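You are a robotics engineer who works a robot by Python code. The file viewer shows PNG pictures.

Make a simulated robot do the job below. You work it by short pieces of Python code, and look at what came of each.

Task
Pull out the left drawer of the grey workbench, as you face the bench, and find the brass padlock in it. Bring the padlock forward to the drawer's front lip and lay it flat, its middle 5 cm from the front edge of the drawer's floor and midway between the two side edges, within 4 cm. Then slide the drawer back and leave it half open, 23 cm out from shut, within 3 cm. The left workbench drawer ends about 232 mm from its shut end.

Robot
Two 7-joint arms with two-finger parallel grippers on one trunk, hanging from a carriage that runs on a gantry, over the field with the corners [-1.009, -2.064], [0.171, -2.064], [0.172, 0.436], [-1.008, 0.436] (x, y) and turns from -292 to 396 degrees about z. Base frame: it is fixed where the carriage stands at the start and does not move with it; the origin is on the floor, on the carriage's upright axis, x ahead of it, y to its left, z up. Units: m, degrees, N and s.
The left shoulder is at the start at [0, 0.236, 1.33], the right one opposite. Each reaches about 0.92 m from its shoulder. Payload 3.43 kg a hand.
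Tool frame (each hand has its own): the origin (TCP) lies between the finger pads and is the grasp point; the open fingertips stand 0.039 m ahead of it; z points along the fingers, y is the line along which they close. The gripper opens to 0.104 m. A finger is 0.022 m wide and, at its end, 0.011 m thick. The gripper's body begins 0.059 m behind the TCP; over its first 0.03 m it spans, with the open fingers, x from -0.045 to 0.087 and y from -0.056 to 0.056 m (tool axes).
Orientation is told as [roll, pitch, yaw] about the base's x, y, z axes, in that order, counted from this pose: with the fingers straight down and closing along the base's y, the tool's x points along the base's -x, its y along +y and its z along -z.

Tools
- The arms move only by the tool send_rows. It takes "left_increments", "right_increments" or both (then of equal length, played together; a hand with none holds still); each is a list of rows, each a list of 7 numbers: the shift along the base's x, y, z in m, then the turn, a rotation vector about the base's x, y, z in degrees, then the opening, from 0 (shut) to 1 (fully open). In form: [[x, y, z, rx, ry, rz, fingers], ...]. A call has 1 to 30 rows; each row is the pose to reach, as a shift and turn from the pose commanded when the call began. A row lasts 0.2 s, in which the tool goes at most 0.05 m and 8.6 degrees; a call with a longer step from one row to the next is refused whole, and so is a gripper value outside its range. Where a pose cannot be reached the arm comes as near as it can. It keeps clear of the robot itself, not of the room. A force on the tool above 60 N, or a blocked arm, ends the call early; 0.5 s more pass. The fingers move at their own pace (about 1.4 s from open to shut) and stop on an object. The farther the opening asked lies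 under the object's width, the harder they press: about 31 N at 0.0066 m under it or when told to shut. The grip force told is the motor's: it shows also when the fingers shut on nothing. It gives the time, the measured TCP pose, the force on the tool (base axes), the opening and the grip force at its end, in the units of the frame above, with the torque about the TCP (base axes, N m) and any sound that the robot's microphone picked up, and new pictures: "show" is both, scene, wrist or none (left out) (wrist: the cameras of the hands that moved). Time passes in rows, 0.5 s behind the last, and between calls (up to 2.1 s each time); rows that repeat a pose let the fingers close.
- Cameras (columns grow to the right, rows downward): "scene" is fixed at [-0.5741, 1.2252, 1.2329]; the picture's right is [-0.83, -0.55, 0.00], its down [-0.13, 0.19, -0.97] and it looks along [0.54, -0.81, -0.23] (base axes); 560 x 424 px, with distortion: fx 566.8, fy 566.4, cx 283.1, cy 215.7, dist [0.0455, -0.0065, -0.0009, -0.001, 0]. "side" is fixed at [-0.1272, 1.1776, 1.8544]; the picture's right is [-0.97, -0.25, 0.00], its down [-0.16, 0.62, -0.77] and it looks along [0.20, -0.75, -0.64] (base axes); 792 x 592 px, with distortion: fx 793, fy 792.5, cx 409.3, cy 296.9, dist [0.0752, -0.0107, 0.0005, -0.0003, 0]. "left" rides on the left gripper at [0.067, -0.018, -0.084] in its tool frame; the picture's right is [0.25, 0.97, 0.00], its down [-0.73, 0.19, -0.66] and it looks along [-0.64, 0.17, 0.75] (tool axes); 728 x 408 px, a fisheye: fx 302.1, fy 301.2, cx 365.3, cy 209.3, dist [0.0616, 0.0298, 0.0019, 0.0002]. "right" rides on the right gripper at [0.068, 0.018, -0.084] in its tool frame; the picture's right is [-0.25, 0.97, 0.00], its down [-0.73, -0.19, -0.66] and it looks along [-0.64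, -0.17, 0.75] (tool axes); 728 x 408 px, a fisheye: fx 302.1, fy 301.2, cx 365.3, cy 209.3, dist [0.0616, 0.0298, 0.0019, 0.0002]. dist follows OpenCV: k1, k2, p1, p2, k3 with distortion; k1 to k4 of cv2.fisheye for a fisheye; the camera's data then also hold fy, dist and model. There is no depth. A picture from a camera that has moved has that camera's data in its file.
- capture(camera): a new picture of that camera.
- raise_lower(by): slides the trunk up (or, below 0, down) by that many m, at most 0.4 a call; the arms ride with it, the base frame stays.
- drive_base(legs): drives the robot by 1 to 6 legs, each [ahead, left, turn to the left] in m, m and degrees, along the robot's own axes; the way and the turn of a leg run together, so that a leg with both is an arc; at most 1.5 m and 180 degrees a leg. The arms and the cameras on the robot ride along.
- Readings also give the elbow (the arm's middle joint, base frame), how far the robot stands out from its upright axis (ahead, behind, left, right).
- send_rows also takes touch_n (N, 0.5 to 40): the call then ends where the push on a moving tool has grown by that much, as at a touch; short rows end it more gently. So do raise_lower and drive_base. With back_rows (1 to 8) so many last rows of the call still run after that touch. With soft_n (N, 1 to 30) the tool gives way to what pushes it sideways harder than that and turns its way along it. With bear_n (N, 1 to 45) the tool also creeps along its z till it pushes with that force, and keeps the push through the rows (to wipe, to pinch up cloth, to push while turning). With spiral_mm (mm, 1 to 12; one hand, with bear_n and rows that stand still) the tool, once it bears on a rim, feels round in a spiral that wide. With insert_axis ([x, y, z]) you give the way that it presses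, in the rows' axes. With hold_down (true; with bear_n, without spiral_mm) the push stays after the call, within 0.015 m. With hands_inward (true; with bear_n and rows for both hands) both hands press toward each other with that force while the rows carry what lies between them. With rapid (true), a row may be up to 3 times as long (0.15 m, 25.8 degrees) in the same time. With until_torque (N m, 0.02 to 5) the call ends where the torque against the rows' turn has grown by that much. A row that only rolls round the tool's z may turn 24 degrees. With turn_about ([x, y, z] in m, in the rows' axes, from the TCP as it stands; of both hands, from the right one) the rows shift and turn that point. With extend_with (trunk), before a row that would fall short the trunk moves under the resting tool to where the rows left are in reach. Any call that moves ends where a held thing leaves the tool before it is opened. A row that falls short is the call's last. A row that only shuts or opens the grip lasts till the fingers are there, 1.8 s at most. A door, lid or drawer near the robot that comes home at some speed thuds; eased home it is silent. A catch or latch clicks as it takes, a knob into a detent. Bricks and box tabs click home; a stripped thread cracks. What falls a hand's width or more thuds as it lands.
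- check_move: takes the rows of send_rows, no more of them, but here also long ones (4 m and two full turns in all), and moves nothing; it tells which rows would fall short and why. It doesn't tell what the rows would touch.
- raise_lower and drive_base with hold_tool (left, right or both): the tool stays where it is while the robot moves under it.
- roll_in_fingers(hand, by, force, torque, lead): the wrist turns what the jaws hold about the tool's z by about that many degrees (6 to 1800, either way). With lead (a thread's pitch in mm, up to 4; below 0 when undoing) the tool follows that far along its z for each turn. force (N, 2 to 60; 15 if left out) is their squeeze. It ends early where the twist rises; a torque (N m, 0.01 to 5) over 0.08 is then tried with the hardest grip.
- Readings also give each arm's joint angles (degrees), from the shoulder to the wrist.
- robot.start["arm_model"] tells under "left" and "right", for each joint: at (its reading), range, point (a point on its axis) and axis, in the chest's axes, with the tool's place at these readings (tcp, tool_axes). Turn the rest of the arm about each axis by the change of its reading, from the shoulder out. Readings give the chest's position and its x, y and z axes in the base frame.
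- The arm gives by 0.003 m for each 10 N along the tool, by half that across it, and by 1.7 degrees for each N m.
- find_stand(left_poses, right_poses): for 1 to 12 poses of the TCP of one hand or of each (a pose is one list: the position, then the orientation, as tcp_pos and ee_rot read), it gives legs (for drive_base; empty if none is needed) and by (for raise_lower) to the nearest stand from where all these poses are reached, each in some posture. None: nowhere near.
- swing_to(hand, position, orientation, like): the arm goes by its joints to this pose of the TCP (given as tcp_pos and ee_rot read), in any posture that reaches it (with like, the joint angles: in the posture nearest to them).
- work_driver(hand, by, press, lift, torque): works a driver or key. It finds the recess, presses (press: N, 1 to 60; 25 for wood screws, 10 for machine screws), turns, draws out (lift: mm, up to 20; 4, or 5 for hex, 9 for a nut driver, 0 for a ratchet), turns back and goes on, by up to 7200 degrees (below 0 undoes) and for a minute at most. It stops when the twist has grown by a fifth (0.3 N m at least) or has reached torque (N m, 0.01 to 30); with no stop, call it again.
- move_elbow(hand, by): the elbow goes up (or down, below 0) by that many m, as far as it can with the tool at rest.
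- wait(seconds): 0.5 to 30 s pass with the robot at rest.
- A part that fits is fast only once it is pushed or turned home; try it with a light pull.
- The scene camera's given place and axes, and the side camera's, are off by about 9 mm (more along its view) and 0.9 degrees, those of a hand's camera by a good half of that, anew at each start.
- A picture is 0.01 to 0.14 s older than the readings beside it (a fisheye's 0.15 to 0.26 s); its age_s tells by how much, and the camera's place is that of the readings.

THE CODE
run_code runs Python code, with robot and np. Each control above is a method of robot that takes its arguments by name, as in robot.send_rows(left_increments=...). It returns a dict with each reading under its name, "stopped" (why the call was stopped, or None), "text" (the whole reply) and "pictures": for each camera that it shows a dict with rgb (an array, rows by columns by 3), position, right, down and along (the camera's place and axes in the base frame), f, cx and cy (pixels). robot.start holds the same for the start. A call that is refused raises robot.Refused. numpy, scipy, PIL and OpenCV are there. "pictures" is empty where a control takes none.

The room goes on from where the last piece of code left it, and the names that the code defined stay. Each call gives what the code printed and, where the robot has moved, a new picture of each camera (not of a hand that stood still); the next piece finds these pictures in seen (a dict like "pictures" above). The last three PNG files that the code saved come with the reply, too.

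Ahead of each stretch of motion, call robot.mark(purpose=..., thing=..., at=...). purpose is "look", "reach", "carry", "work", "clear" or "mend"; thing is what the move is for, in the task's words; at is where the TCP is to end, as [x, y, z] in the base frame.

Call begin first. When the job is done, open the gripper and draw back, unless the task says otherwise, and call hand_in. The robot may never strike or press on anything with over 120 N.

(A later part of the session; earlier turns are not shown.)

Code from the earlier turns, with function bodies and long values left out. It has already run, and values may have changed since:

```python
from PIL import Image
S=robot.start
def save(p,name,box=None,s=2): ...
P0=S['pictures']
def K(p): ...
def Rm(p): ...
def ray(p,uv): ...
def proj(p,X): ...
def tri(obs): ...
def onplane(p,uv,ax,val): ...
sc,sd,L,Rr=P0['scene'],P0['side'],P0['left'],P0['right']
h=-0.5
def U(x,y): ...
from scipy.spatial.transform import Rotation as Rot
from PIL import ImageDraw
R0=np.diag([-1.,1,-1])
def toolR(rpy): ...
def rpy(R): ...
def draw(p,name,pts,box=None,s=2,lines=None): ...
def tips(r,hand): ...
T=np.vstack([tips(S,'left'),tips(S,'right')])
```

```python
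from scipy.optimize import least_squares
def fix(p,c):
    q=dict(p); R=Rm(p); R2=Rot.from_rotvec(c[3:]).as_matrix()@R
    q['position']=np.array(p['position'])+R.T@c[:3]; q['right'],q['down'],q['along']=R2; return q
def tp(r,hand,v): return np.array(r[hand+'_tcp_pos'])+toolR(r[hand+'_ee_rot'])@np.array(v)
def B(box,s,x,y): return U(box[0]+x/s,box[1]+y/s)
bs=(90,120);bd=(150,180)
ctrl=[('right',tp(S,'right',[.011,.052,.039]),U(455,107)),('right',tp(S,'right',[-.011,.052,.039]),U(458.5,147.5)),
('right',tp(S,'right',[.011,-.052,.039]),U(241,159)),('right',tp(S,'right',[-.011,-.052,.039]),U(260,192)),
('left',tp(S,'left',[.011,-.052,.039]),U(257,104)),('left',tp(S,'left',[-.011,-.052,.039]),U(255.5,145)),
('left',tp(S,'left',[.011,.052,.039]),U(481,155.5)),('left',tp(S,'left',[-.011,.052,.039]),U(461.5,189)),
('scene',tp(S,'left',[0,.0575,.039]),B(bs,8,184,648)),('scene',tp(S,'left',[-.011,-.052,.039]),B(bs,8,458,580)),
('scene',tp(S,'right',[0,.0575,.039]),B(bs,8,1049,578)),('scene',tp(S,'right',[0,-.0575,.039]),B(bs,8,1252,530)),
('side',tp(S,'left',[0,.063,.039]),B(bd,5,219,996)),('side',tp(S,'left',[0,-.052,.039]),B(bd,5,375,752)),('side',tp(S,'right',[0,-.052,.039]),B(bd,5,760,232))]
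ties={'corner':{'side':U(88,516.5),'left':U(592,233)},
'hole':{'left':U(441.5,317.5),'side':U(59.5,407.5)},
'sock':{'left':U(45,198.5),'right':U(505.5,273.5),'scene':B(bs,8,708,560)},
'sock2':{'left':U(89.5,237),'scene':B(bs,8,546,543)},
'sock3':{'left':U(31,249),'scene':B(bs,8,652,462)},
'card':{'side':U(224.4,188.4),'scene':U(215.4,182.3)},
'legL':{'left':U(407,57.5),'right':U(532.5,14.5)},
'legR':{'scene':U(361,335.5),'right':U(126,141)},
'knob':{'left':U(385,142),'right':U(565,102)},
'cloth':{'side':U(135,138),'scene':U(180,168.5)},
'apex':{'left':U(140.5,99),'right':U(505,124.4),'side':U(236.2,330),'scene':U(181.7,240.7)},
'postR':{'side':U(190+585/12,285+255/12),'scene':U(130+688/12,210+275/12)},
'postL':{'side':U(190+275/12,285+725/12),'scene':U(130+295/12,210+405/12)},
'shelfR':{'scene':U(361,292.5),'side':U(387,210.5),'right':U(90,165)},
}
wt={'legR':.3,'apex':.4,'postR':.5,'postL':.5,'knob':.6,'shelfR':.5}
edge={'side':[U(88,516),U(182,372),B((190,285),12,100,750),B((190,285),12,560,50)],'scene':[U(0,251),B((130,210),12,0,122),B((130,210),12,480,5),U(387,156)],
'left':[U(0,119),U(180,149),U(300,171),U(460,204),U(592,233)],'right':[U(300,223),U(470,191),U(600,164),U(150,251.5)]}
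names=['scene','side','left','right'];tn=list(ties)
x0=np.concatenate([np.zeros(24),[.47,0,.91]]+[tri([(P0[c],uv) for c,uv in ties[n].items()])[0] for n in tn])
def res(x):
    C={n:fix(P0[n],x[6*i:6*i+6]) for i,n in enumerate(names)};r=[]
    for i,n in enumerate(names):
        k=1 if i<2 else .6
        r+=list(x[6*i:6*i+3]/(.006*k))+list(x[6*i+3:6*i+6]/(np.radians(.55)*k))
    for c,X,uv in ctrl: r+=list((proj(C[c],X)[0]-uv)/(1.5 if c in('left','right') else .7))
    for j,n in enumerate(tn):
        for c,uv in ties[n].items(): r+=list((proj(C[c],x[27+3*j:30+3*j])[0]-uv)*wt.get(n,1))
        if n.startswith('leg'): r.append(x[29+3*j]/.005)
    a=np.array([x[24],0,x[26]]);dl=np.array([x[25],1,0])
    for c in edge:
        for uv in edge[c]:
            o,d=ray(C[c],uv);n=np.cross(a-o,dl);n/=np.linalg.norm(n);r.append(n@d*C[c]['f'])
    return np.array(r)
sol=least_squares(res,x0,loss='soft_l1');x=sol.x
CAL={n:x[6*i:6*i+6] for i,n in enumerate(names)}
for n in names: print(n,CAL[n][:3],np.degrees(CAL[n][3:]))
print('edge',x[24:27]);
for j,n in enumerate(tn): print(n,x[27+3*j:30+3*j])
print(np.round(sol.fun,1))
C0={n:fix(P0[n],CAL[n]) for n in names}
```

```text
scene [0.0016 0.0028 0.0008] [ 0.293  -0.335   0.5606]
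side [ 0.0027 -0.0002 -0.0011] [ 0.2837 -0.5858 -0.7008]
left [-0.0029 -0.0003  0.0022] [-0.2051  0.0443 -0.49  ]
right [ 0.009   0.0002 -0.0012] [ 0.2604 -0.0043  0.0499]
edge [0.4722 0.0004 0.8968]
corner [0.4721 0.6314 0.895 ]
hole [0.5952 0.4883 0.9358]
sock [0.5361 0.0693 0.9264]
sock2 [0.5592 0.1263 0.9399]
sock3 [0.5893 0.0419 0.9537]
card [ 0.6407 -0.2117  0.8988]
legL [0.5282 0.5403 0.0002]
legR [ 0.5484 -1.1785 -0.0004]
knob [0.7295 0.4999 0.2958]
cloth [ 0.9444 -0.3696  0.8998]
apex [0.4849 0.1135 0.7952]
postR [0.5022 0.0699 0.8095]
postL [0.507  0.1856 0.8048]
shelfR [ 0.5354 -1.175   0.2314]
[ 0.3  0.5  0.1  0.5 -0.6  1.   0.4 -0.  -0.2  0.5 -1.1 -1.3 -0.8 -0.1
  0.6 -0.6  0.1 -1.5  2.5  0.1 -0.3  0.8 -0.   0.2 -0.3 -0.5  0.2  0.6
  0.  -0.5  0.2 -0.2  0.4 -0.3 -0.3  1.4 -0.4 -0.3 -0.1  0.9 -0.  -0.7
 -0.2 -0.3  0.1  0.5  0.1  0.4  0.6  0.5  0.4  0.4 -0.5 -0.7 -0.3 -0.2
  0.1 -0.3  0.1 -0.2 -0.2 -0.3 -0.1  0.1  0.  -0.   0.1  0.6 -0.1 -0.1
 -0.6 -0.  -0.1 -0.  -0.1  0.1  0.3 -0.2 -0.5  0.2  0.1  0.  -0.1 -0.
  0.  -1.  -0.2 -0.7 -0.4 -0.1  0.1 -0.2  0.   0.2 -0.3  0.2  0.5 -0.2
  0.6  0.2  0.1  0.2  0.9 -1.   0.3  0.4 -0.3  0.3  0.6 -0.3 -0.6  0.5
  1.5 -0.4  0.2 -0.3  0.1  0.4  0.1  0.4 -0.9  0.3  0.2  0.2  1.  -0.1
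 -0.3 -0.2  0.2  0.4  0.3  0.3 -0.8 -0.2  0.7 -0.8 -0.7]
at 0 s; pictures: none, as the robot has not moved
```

```python
for xx in (.505,.515,.525):
    print(xx,[onplane(C0['scene'],U(*uv),0,xx) for uv in [(36.5,305),(34,261),(258.5,227),(258.5,199),(154.6,243.7),(187.3,232.9)]])
print('handle ends L cam',[onplane(C0['left'],U(*uv),2,.798) for uv in [(104.5,112),(189,125),(140.5,99),(85,99.7),(215,118.5)]])
print('handle ends R cam',[onplane(C0['right'],U(*uv),2,.798) for uv in [(447,163),(557,142),(505,124.4)]])
print('red',onplane(C0['side'],U(677,490),2,.08),onplane(C0['side'],U(758,249),0,-.48))
AM=S['arm_model']
def fk(hand,q):
    m=AM[hand];R=np.eye(3);t=np.zeros(3);pts=[]
    for i in range(7):
        p=np.array(m['point'][i]);a=np.array(m['axis'][i]);a=a/np.linalg.norm(a)
        pts.append(R@p+t)
        Ri=Rot.from_rotvec(a*np.radians(q[i]-m['at'][i])).as_matrix()
        t=R@(p-Ri@p)+t;R=R@Ri
    return R@np.array(m['tcp'])+t,R@np.array(m['tool_axes']).T,np.array(pts)
def ik(hand,pos,R,chest,q0):
    m=AM[hand];lo,hi=np.array(m['range']).T
    def f(q):
        p,Rq,_=fk(hand,q)
        return np.concatenate([(p+chest-pos)*1000,Rot.from_matrix(Rq@R.T).as_rotvec()*300,(q-q0)*.01])
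    s=least_squares(f,np.clip(q0,lo+.01,hi-.01),bounds=(lo,hi))
    return s.x,np.linalg.norm(s.fun[:6])
def handleR(tilt,side,yaw=0):
    z=np.array([np.cos(np.radians(tilt)),0,-np.sin(np.radians(tilt))]);x=np.array([0,side,0.]);y=np.cross(z,x)
    return Rot.from_euler('z',yaw,degrees=True).as_matrix()@np.stack([x,y,z],1)
from scipy.spatial.transform import Slerp
for hand in('right','left'):
  for side in(1,-1):
    chest=np.array([-.22,0.12 if hand=='right' else 0.05,1.28]);q=np.array(S[hand+'_joint angles'])
    Rt=handleR(25,side);p0=fk(hand,q)[0]+chest;p1=np.array([.47,.115,.805])
    sl=Slerp([0,1],Rot.from_matrix([R0,Rt]))
    print(hand,side,rpy(Rt))
    for s in np.linspace(0,1,8): q,e=ik(hand,p0+(p1-p0)*s,sl(s).as_matrix(),chest,q)
    for d in(0,.15,.3,.45):
        q,e=ik(hand,p1-[d,0,0],Rt,chest,q);print(d,np.round(q),round(e,1),fk(hand,q)[2][3]+chest)
```

```text
0.505 [array([0.505 , 0.5461, 0.7503]), array([0.505 , 0.5425, 0.8492]), array([ 0.505 , -0.2722,  0.7533]), array([ 0.505 , -0.2721,  0.8493]), array([0.505 , 0.1981, 0.806 ]), array([0.505 , 0.0723, 0.8082])]
0.515 [array([0.515 , 0.5398, 0.7459]), array([0.515 , 0.5362, 0.8456]), array([ 0.515 , -0.2861,  0.7488]), array([ 0.515 , -0.286 ,  0.8458]), array([0.515 , 0.1886, 0.8021]), array([0.515 , 0.0616, 0.8042])]
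0.525 [array([0.525 , 0.5336, 0.7414]), array([0.525 , 0.5299, 0.8421]), array([ 0.525 , -0.2999,  0.7444]), array([ 0.525 , -0.2998,  0.8423]), array([0.525 , 0.1791, 0.7981]), array([0.525 , 0.051 , 0.8003])]
handle ends L cam [array([0.507 , 0.0561, 0.798 ]), array([0.507 , 0.1747, 0.798 ]), array([0.4832, 0.1136, 0.798 ]), array([0.4937, 0.0289, 0.798 ]), array([0.4933, 0.2076, 0.798 ])]
handle ends R cam [array([0.5149, 0.0504, 0.798 ]), array([0.5143, 0.1725, 0.798 ]), array([0.4829, 0.1123, 0.798 ])]
red [-0.5063 -0.2749  0.08  ] [-0.48   -0.1862  0.9394]
right 1 [ 65.   0. -90.]
0 [ -0.  33. -13.  92. 164. 109. 172.] 426.9 [-0.0421 -0.1148  1.0049]
0.15 [  4.  14. -13. 116. 164. 119. 172.] 407.7 [-0.1419 -0.1216  0.9618]
0.3 [ 15. -10. -13. 141. 164. 129. 172.] 394.6 [-0.2738 -0.1016  0.9571]
0.45 [ 35. -46.   6. 147. 164. 133. 172.] 379.5 [-0.3778 -0.0041  1.0211]
right -1 [-65.   0.  90.]
0 [-25.  30.  -4.  52. 114.  31. 148.] 0.0 [-0.0509 -0.0372  1.0119]
0.15 [-34.   0.   2.  85. 115.  45. 141.] 0.0 [-0.1848 -0.0925  0.9578]
0.3 [-50. -20.   1. 104. 102.  61. 149.] 0.0 [-0.2651 -0.1693  0.9626]
0.45 [-79. -31.   1. 113.  87.  92. 155.] 0.0 [-0.2457 -0.2463  0.9831]
left 1 [ 65.   0. -90.]
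0 [-19.  19.  10.  51. 124.  27. 138.] 0.0 [-0.0677  0.2334  1.002 ]
0.15 [-26. -12.  16.  82. 122.  38. 136.] 0.0 [-0.2082  0.2801  0.9628]
0.3 [-41. -34.  14. 102. 106.  50. 150.] 0.0 [-0.3021  0.3577  0.9805]
0.45 [-75. -47.  12. 112.  88.  84. 161.] 0.0 [-0.2668  0.4614  1.0167]
left -1 [-65.   0.  90.]
0 [  4.  32. -13.  93. 164. 111. 172.] 405.3 [-0.0489  0.2985  1.0007]
0.15 [ 10.  12. -13. 118. 164. 121. 172.] 381.7 [-0.1535  0.2974  0.9593]
0.3 [ 22. -12. -13. 142. 164. 130. 172.] 362.3 [-0.2828  0.2611  0.9593]
0.45 [ 40. -46.   5. 147. 164. 132. 172.] 343.0 [-0.3678  0.1632  1.0195]
at 0 s; pictures: none, as the robot has not moved
```

```python
H=np.array([.484,.114,.798]);RH=handleR(25,-1)
G=H-RH[:,2]*.018
def brief(r):
    for k in r:
        if k not in('pictures','text','arm_model','chest axes'): print(k,r[k])
robot.mark(purpose='reach',thing='handle of the left drawer',at=G.tolist())
r=robot.drive_base(legs=[[-.17,.12,0]]);brief(r)
from scipy.interpolate import CubicSpline, PchipInterpolator
def path(r,hand,way,Rend=None,g=(1,1),n=None,rot_done=1.0,rot_start=0.0,vmax=.04,wmax=7.5,p0=None,Rs=None):
    p0=np.array(r[hand+'_tcp_pos']) if p0 is None else np.array(p0)
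    Rs=toolR(r[hand+'_ee_rot']) if Rs is None else Rs
    rv=np.zeros(3) if Rend is None else np.degrees(Rot.from_matrix(Rend@Rs.T).as_rotvec())
    W=np.vstack([p0]+list(way));d=np.r_[0,np.cumsum(np.linalg.norm(np.diff(W,axis=0),axis=1))];d/=d[-1]
    f=PchipInterpolator(d,W,axis=0)
    for m in ([n] if n else range(2,31)):
        t=np.arange(m+1)/m;s=.25*t+.75*(3*t**2-2*t**3)
        P=f(s)-p0;Q=np.clip((s-rot_start)/(rot_done-rot_start),0,1)[:,None]*rv
        if np.linalg.norm(np.diff(P,axis=0),axis=1).max()<=vmax and np.linalg.norm(np.diff(Q,axis=0),axis=1).max()<=wmax: break
    gg=g[0]+(g[1]-g[0])*np.clip(t/.7,0,1)
    return np.c_[P,Q,gg][1:].tolist()
pre=G-RH[:,2]*.075
rows=path(r,'right',[pre],RH,g=(1,.35));print(len(rows))
print(robot.check_move(right_increments=rows)['text'])
```

```text
stopped None
time_s 1.9
left_tcp_pos [0.2301, 0.477, 1.0113]
left_ee_rot [0.0, 0.0, 0.0]
left_force [0.1, -0.8, 0.0]
left_moment [0.01, 0.0, 0.0]
left_opening 0.1041
left_finger_force 0.0
left_joint angles [16.8, -23.6, 63.3, 78.3, 105.8, 163.9, 89.1]
left_elbow [-0.1057, 0.3752, 1.0833]
right_tcp_pos [0.2338, 0.1046, 0.971]
right_ee_rot [0.0, 0.0, 0.0]
right_force [-1.1, -0.4, 0.2]
right_moment [0.0, -0.01, 0.01]
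right_opening 0.1044
right_finger_force 0.1
right_joint angles [-28.8, 0.7, 26.6, 90.7, 106.0, 163.6, 134.8]
right_elbow [-0.0757, -0.0642, 1.0416]
trunk travel left (down, up) [-0.344, 0.296]
robot x, y, heading [-0.1713, 0.1206, -0.0]
stands out [0.466, 0.147, 0.423, 0.332]
chest position [-0.1691, 0.1202, 1.331]
20
every row is in reach
at 2 s; pictures: scene, right, left, side
```

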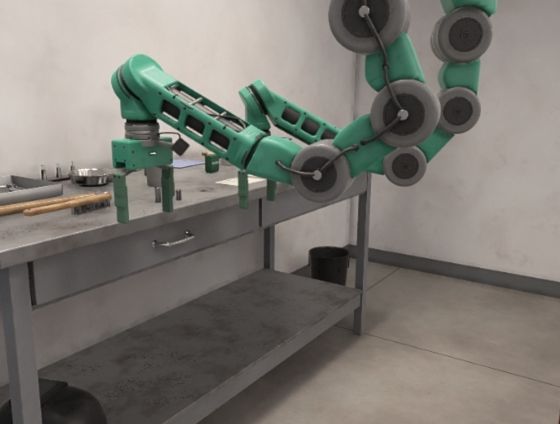

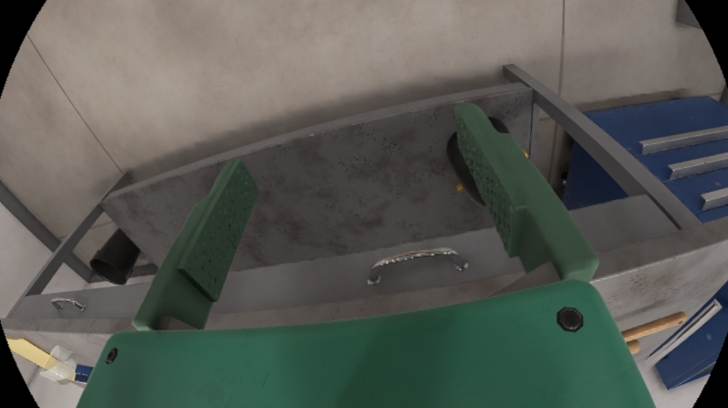

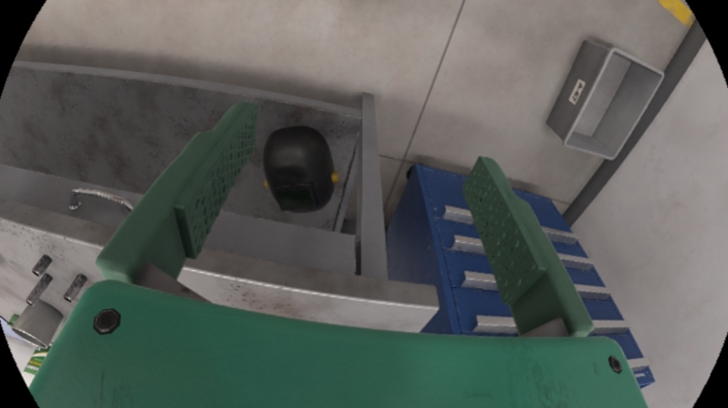

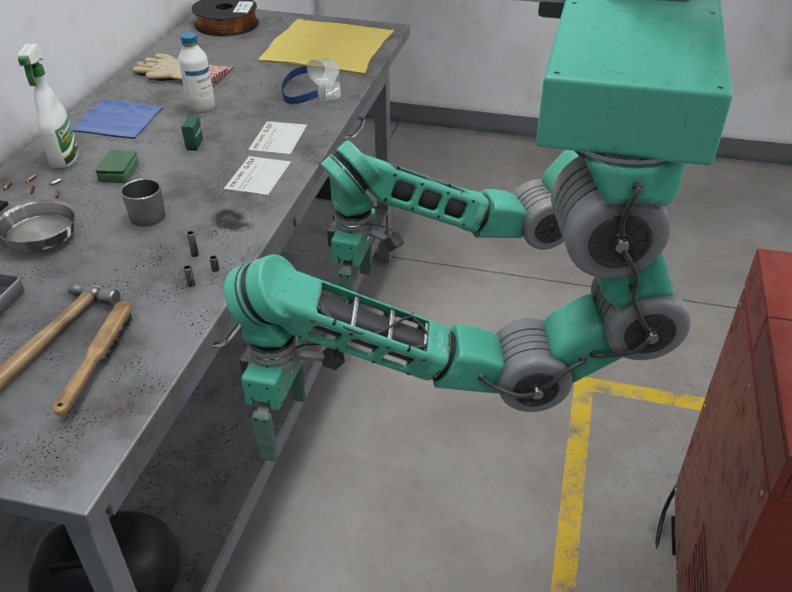

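```python
def cal(seen): return {n:fix(seen[n],CAL[n]) for n in seen}
P1=dict(seen);r1=r;C1=cal(P1)
print(proj(C1['right'],H), tri([(C1['right'],U(414,254.5)),(C0['right'],U(505,124.4)),(C0['left'],U(140.5,99))]))
print('posts',tri([(C1['right'],U(374.5,280)),(C1['left'],U(75.5,206)),(C1['scene'],U(187.3,232.9))]),tri([(C1['right'],U(461.5,265.5)),(C1['scene'],U(154.6,243.7))]))
r=robot.send_rows(right_increments=rows);brief(r)
```

```text
[[412.0263 257.2334]] (array([0.4836, 0.1142, 0.7954]), [array([-1.6,  1.6]), array([ 0.9, -0.8]), array([ 1.7, -0.5])])
posts (array([0.5207, 0.054 , 0.7995]), [array([0.8, 0.8]), array([-0.6,  0.4]), array([0.4, 0.7])]) (array([0.5231, 0.1801, 0.7979]), [array([0.3, 0.7]), array([0.2, 0.3])])
stopped None
time_s 6.5
left_tcp_pos [0.23, 0.4771, 1.0113]
left_ee_rot [0.0, 0.0, 0.0]
left_force [-0.8, 1.0, -0.6]
left_moment [0.02, 0.01, 0.0]
left_opening 0.1041
left_finger_force 0.0
left_joint angles [16.8, -23.6, 63.3, 78.3, 105.8, 163.9, 89.1]
left_elbow [-0.1038, 0.3795, 1.0816]
right_tcp_pos [0.3994, 0.1138, 0.8367]
right_ee_rot [-65.0, -0.2, 90.0]
right_force [-0.2, 0.2, -0.2]
right_moment [-0.02, 0.01, -0.02]
right_opening 0.0366
right_finger_force 0.0
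right_joint angles [-31.6, 6.2, -0.8, 77.4, 113.8, 40.6, 144.5]
right_elbow [-0.1068, -0.0757, 1.0122]
right joints allow a turn about the tool's z of [20.0, -350.0]
trunk travel left (down, up) [-0.344, 0.296]
robot x, y, heading [-0.1716, 0.1209, -0.0]
stands out [0.605, 0.147, 0.422, 0.333]
chest position [-0.1693, 0.1204, 1.331]
at 6 s; pictures: scene, right, side
```

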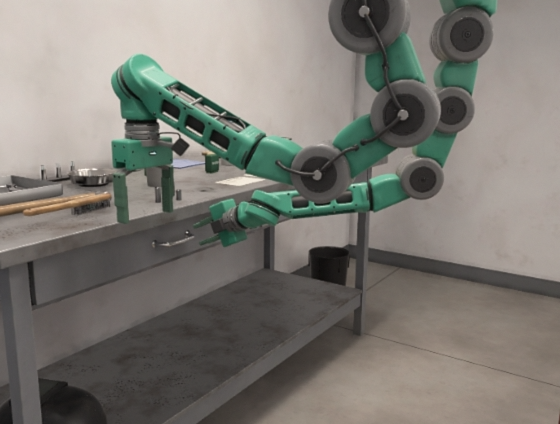

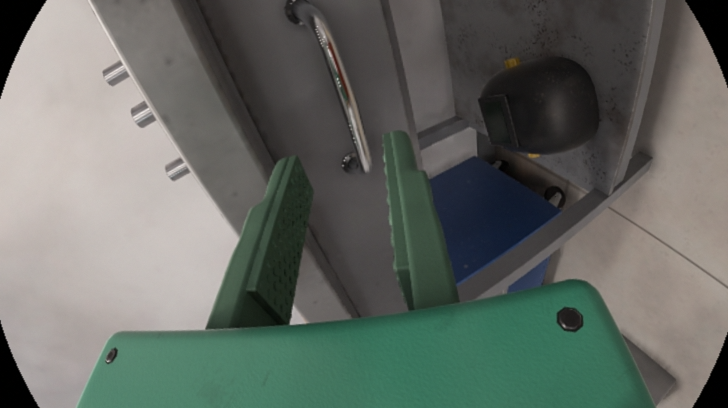

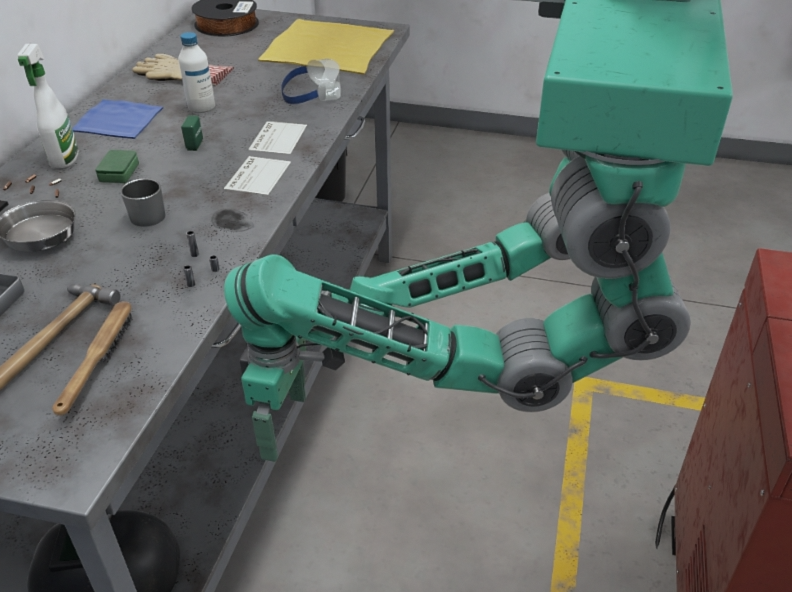

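```python
P2=dict(seen);r2=r;C2=cal(P2)
print(tri([(C1['right'],U(374.5,280)),(C2['right'],U(296,11))]),tri([(C1['right'],U(461.5,265.5)),(C2['right'],U(348.5,163))]))
for uv in [(333,55),(345,90),(357,128)]: print(onplane(C2['right'],U(*uv),0,.485))
draw(C2['right'],'a.png',np.vstack([H,tips(r,'right')]),(180,0,480,240),4,lines=[([.472,-.1,.897],[.472,.4,.897]),([.472,-.1,.86],[.472,.4,.86])])
rows=path(r,'right',[G],None,g=(.35,.35),vmax=.02)
print(robot.check_move(right_increments=rows+[[rows[-1][0]-d,rows[-1][1],rows[-1][2],0,0,0,0] for d in np.arange(.04,.47,.04)])['text'])
```

```text
(array([0.514 , 0.0533, 0.8033]), [array([-0.8,  0.5]), array([1.4, 1.4])]) (array([0.5212, 0.1773, 0.8011]), [array([-1.2,  2. ]), array([3.5, 1.9])])
[0.485  0.0818 0.7984]
[0.485  0.1044 0.798 ]
[0.485  0.1314 0.798 ]
every row is in reach
at 6 s; pictures: scene, side, a.png
```

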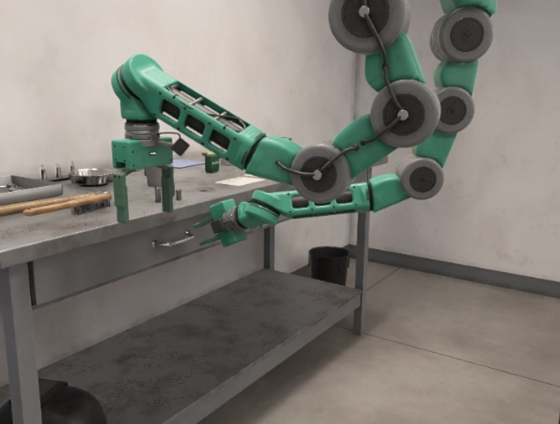

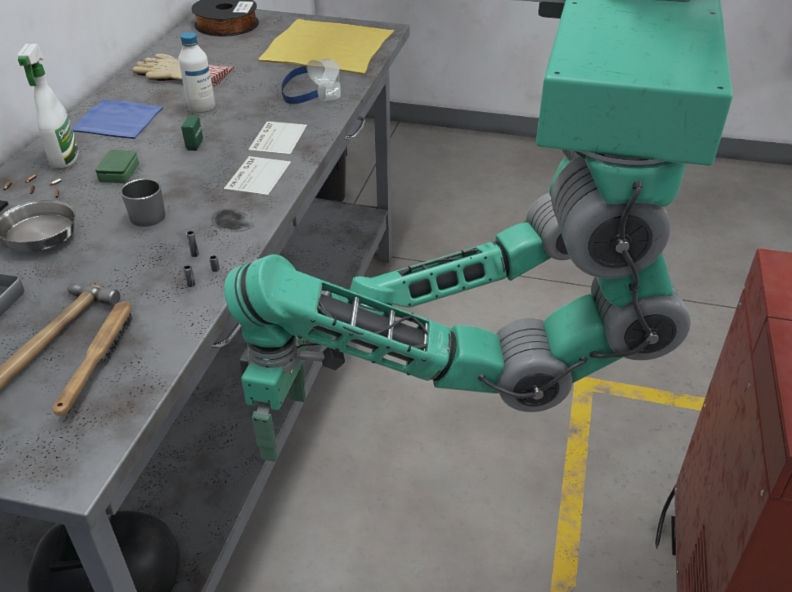

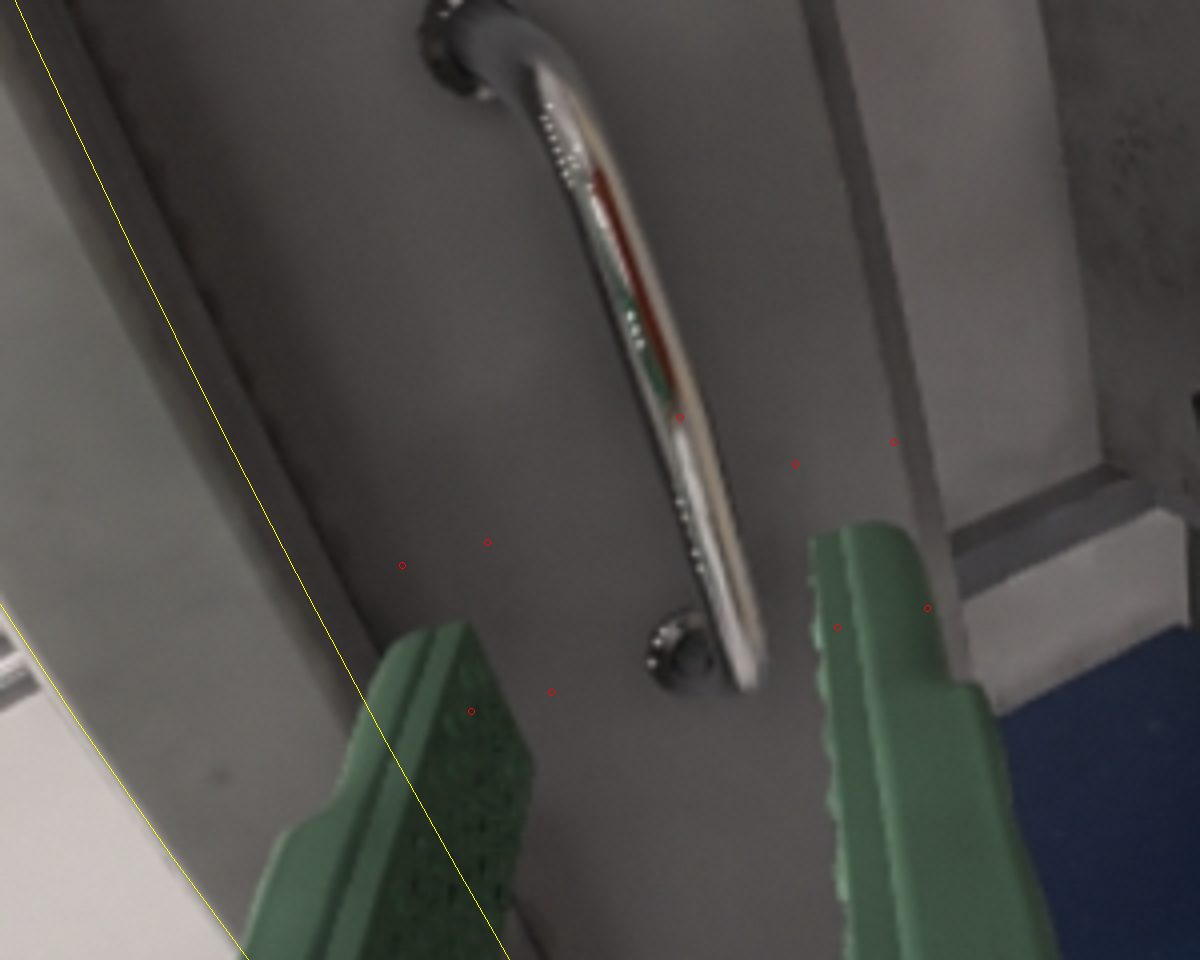

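```python
def intool(p,r,hand):
    q=dict(p);R=toolR(r[hand+'_ee_rot']);q['position']=R.T@(p['position']-np.array(r[hand+'_tcp_pos']))
    for k in('right','down','along'): q[k]=R.T@p[k]
    return q
ct=intool(C2['right'],r,'right')
for xy in[(467,621),(810,536)]: print(onplane(ct,B((180,0),4,*xy),0,.011))
print(onplane(ct,B((180,0),4,535,765),0,-.011))
ct0=intool(C1['right'],r1,'right')
print('pad rear open',onplane(ct0,U(184,272),0,.011),'now',onplane(ct,U(255,291),0,.011))
draw(C2['scene'],'a.png',np.vstack([H,tips(r,'right')]),(140,190,260,270),10)
```

```text
[ 0.011  -0.0172  0.0206]
[0.011  0.0191 0.021 ]
[-0.011  -0.0184  0.0241]
pad rear open [ 0.011  -0.0494 -0.0312] now [ 0.011  -0.0168 -0.0451]
at 6 s; pictures: a.png
```

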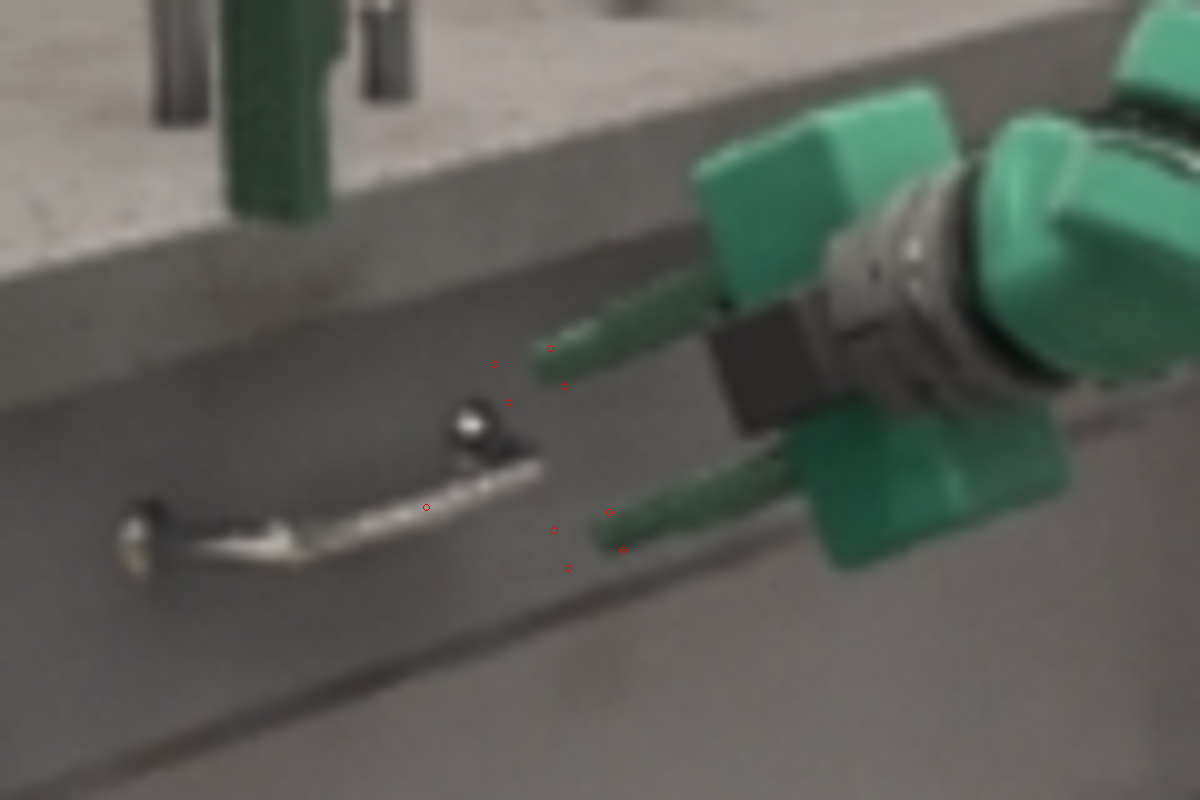

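```python
def tipz(o): return .039-.25*(.104-o)
G=H-RH[:,2]*.001
rows=path(r,'right',[G],None,g=(.35,.28),vmax=.02,p0=pre)
ck=robot.check_move(right_increments=rows)['text'];print(ck,len(rows))
if 'every row' in ck:
    robot.mark(purpose='reach',thing='handle of the left drawer',at=G.tolist())
    r=robot.send_rows(right_increments=rows+[rows[-1][:6]+[0]]);brief(r)
```

```text
every row is in reach 7
stopped None
time_s 9.3
left_tcp_pos [0.2304, 0.4771, 1.0114]
left_ee_rot [0.0, 0.0, 0.0]
left_force [-0.7, -0.2, -0.6]
left_moment [0.01, -0.01, 0.03]
left_opening 0.1041
left_finger_force 0.0
left_joint angles [16.8, -23.6, 63.3, 78.3, 105.8, 163.8, 89.1]
left_elbow [-0.1038, 0.3795, 1.0816]
right_tcp_pos [0.4826, 0.1166, 0.7991]
right_ee_rot [-65.2, -0.4, 89.9]
right_force [1.5, 0.2, 1.4]
right_moment [0.1, -0.04, -0.08]
right_opening 0.0115
right_finger_force 30.6
right_joint angles [-26.7, 28.7, -8.1, 49.9, 99.6, 29.2, 166.2]
right_elbow [-0.0159, -0.0365, 1.0496]
right joints allow a turn about the tool's z of [0.0, -360.0]
trunk travel left (down, up) [-0.344, 0.296]
robot x, y, heading [-0.1716, 0.1209, -0.0]
stands out [0.68, 0.147, 0.422, 0.331]
chest position [-0.1689, 0.1203, 1.3311]
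at 9 s; pictures: scene, right, side
```

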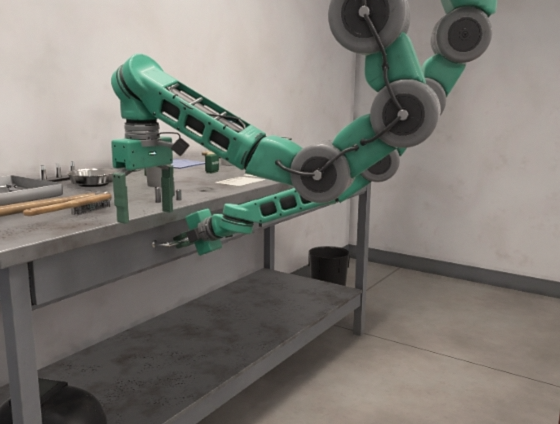

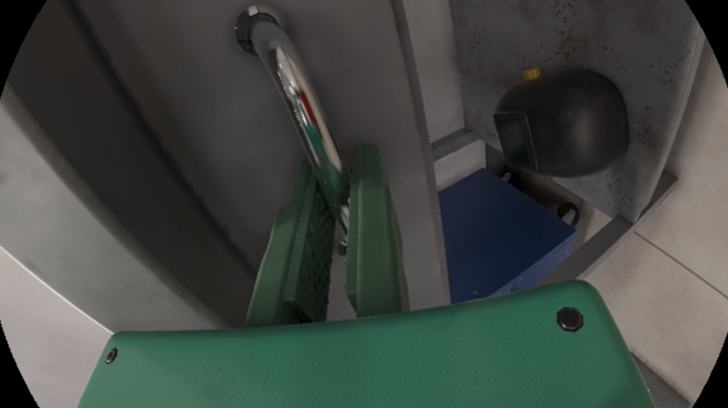

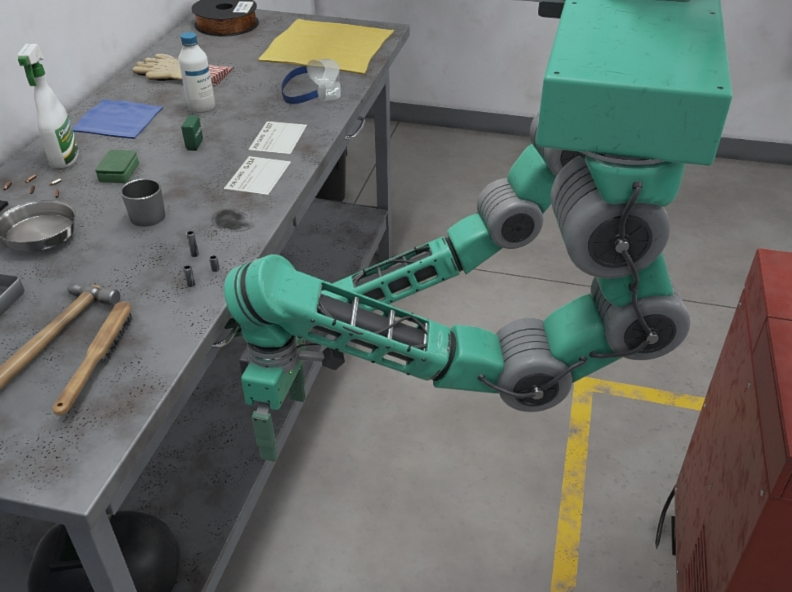

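```python
P3=dict(seen);r3=r;XSHUT=r['right_tcp_pos'][0]
def ease(n):
    t=np.arange(1,n+1)/n;return 3*t**2-2*t**3
rows=[[-.40*s,0,0,0,0,0,0] for s in ease(24)]
ck=robot.check_move(right_increments=rows)['text'];print(ck)
if 'every row' in ck:
    robot.mark(purpose='work',thing='left drawer of the workbench',at=[XSHUT-.40,.116,.799])
    r=robot.send_rows(right_increments=rows,soft_n=10);brief(r)
```

```text
every row is in reach
stopped None
time_s 14.4
left_tcp_pos [0.231, 0.4767, 1.0108]
left_ee_rot [0.0, 0.0, 0.0]
left_force [0.2, 0.0, 0.3]
left_moment [-0.03, 0.01, -0.02]
left_opening 0.1041
left_finger_force 0.1
left_joint angles [16.8, -23.6, 63.3, 78.3, 105.8, 163.9, 89.1]
left_elbow [-0.1038, 0.3795, 1.0816]
right_tcp_pos [0.0839, 0.1149, 0.8009]
right_ee_rot [-65.4, -0.4, 89.5]
right_force [3.4, -0.5, 3.0]
right_moment [0.13, -0.07, -0.23]
right_opening 0.0115
right_finger_force 30.7
right_joint angles [-76.0, -26.7, -1.1, 102.3, 86.8, 84.7, 164.8]
right_elbow [-0.1989, -0.2287, 1.0236]
right joints allow a turn about the tool's z of [0.0, -340.0]
trunk travel left (down, up) [-0.344, 0.296]
robot x, y, heading [-0.1716, 0.1209, -0.0]
stands out [0.449, 0.147, 0.422, 0.419]
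chest position [-0.1686, 0.1202, 1.3311]
at 14 s; pictures: scene, right, side
```

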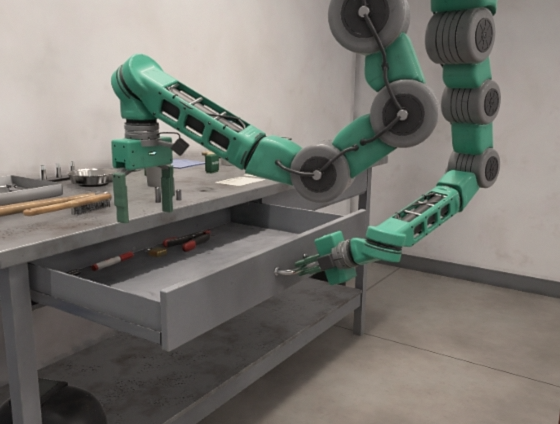

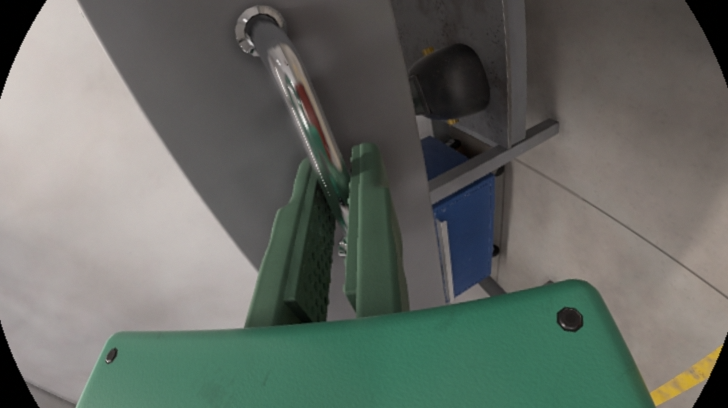

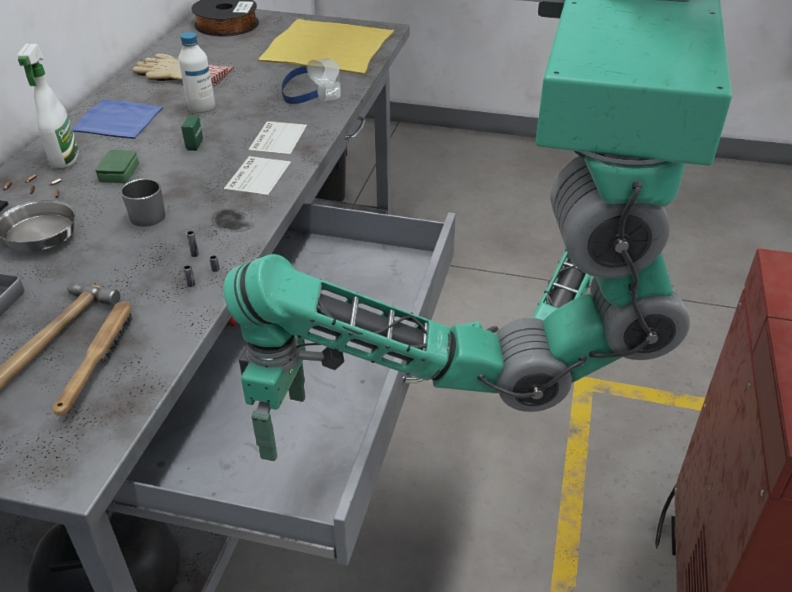

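```python
P4=dict(seen);r4=r
c=robot.capture(camera='left');P4['left']=c['pictures']['left'];C4=cal(P4)
save(P4['scene'],'a.png',(50,205,250,295),8);save(P4['left'],'b.png',None,2);save(P4['left'],'c.png',(0,130,260,280),6)
print(onplane(C4['scene'],U(159,252),2,.765))
```

```text
[0.5394 0.1504 0.765 ]
at 14 s; pictures: a.png, b.png, c.png
```

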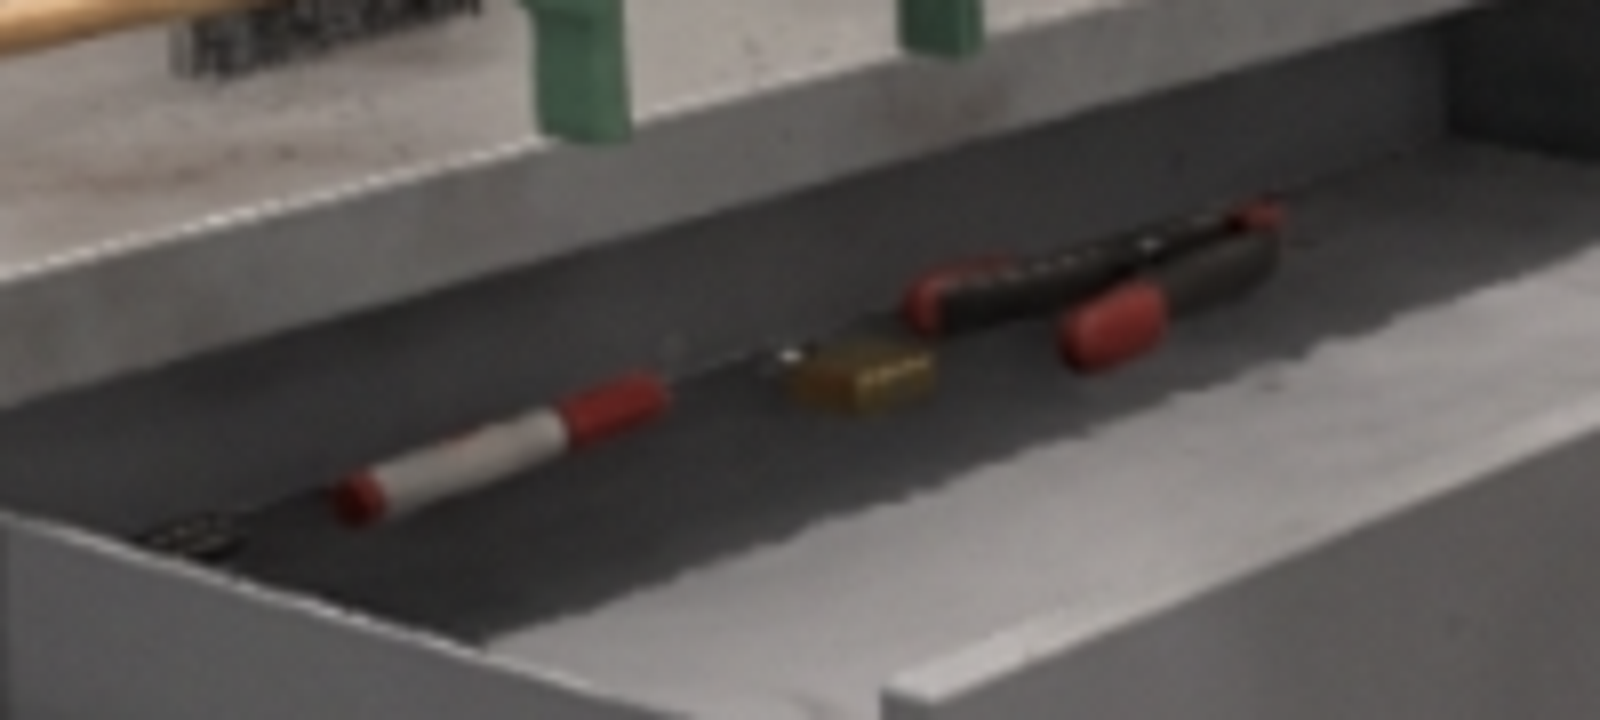

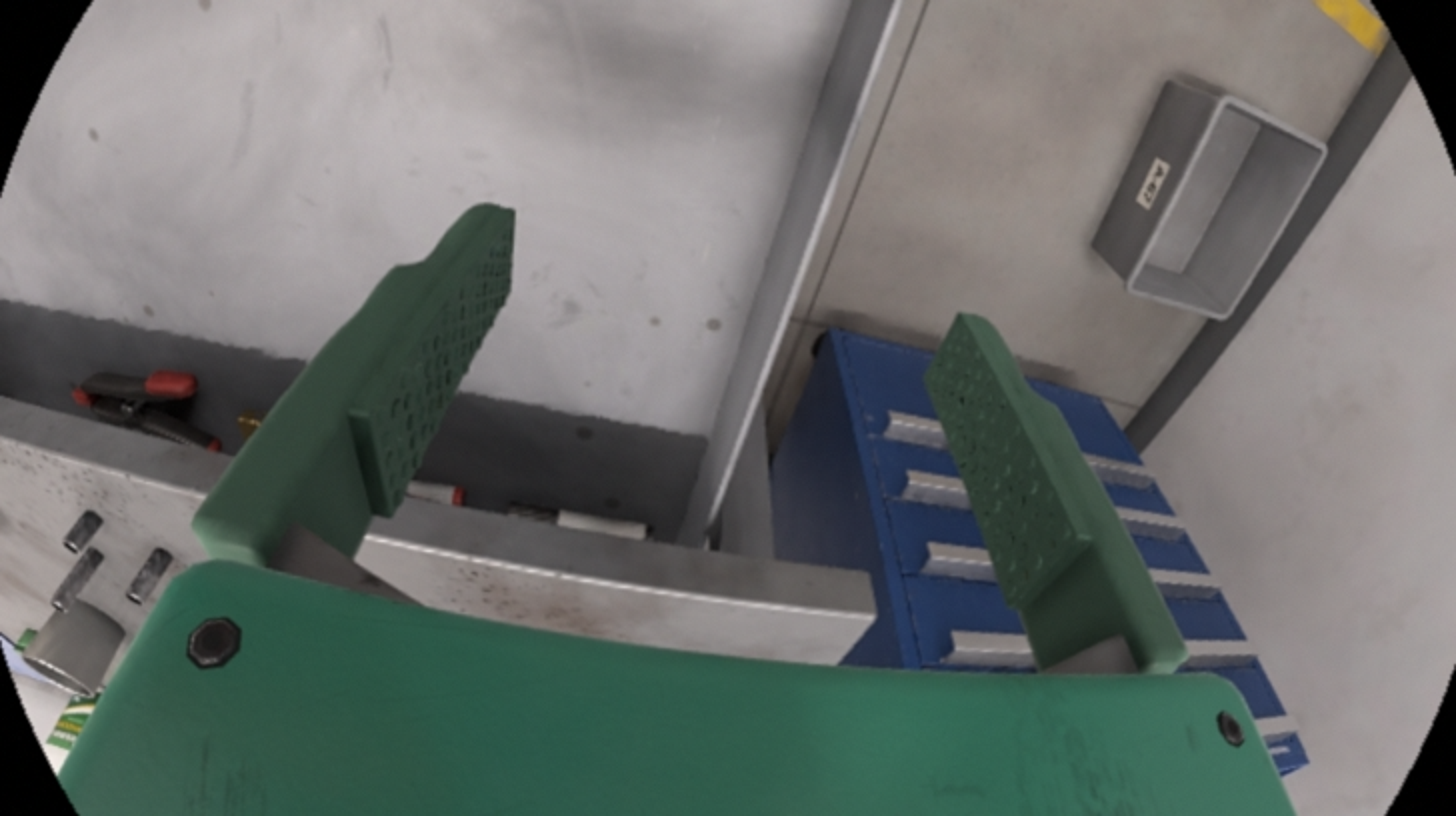

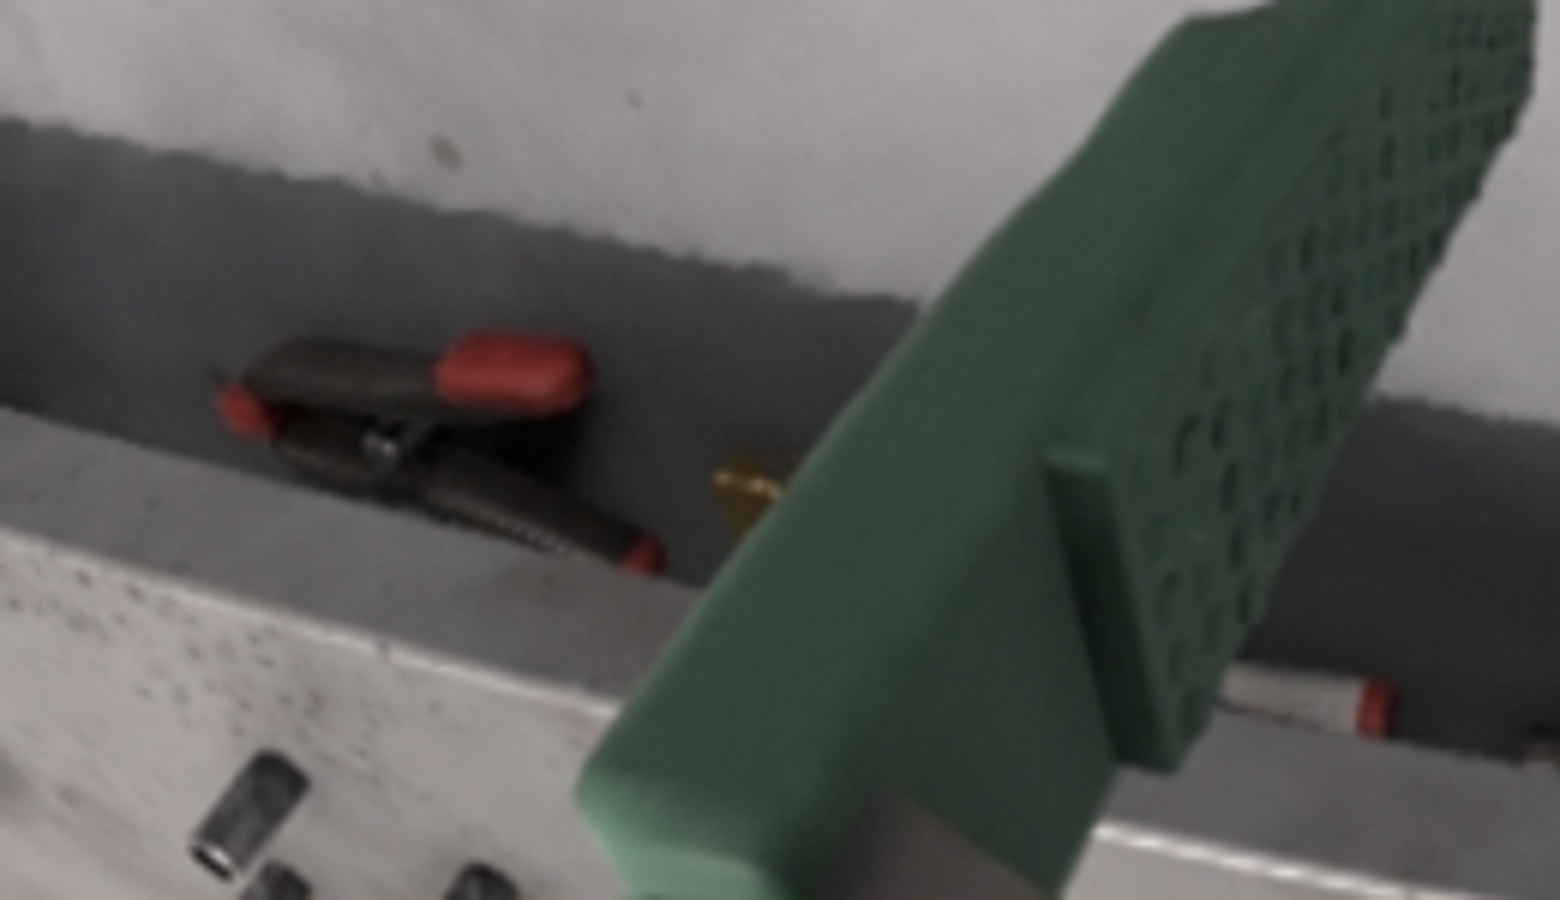

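```python
bs=(50,205);bl=(0,130)
print('padlock corner',tri([(C4['scene'],B(bs,8,933,356)),(C4['left'],B(bl,6,712,476))]))
print('clamp end',tri([(C4['scene'],B(bs,8,1078,345)),(C4['left'],B(bl,6,580,378))]))
print('clamp end2',tri([(C4['scene'],B(bs,8,918,308)),(C4['left'],B(bl,6,652,558))]))
print('marker end',tri([(C4['scene'],B(bs,8,352,500)),(C4['left'],B(bl,6,1388,712))]))
print('far front top',tri([(C4['scene'],U(365,210)),(C4['side'],U(455,213.5))]))
print('near front top',tri([(C4['scene'],U(166,292.5)),(C4['side'],U(345,522))]))
rows=[[-d,0,0,0,0,0,0] for d in np.arange(.01,.15,.01)]
print(robot.check_move(right_increments=rows)['text'])
save(P4['side'],'a.png',(280,480,380,580),10);save(P4['side'],'b.png',(380,190,480,290),10);save(P4['scene'],'c.png',(10,190,390,360),4)
```

```text
padlock corner (array([0.5456, 0.1148, 0.7624]), [array([0., 0.]), array([0., 0.])])
clamp end (array([0.5165, 0.0752, 0.7617]), [array([-0.7,  0.1]), array([-0.9, -0.7])])
clamp end2 (array([0.5867, 0.0801, 0.7649]), [array([0.2, 0. ]), array([0.2, 0.2])])
marker end (array([0.5939, 0.3242, 0.7569]), [array([0.2, 0.1]), array([0.1, 0.4])])
far front top (array([ 0.1283, -0.2941,  0.858 ]), [array([-0.1,  0. ]), array([0., 0.])])
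near front top (array([0.1272, 0.5349, 0.8576]), [array([-0.2,  0.1]), array([ 0.2, -0.2])])
right hand would fall short: row 13, 14 (row 13: joint 1 at its end (1 is at the shoulder); short by 0.004 m and 0.0 degrees; the last pose is in reach with the trunk moved by 0.05 m; with extend_with the robot looks for a place from which the rows are in reach)
at 14 s; pictures: scene, side, a.png, b.png, c.png
```

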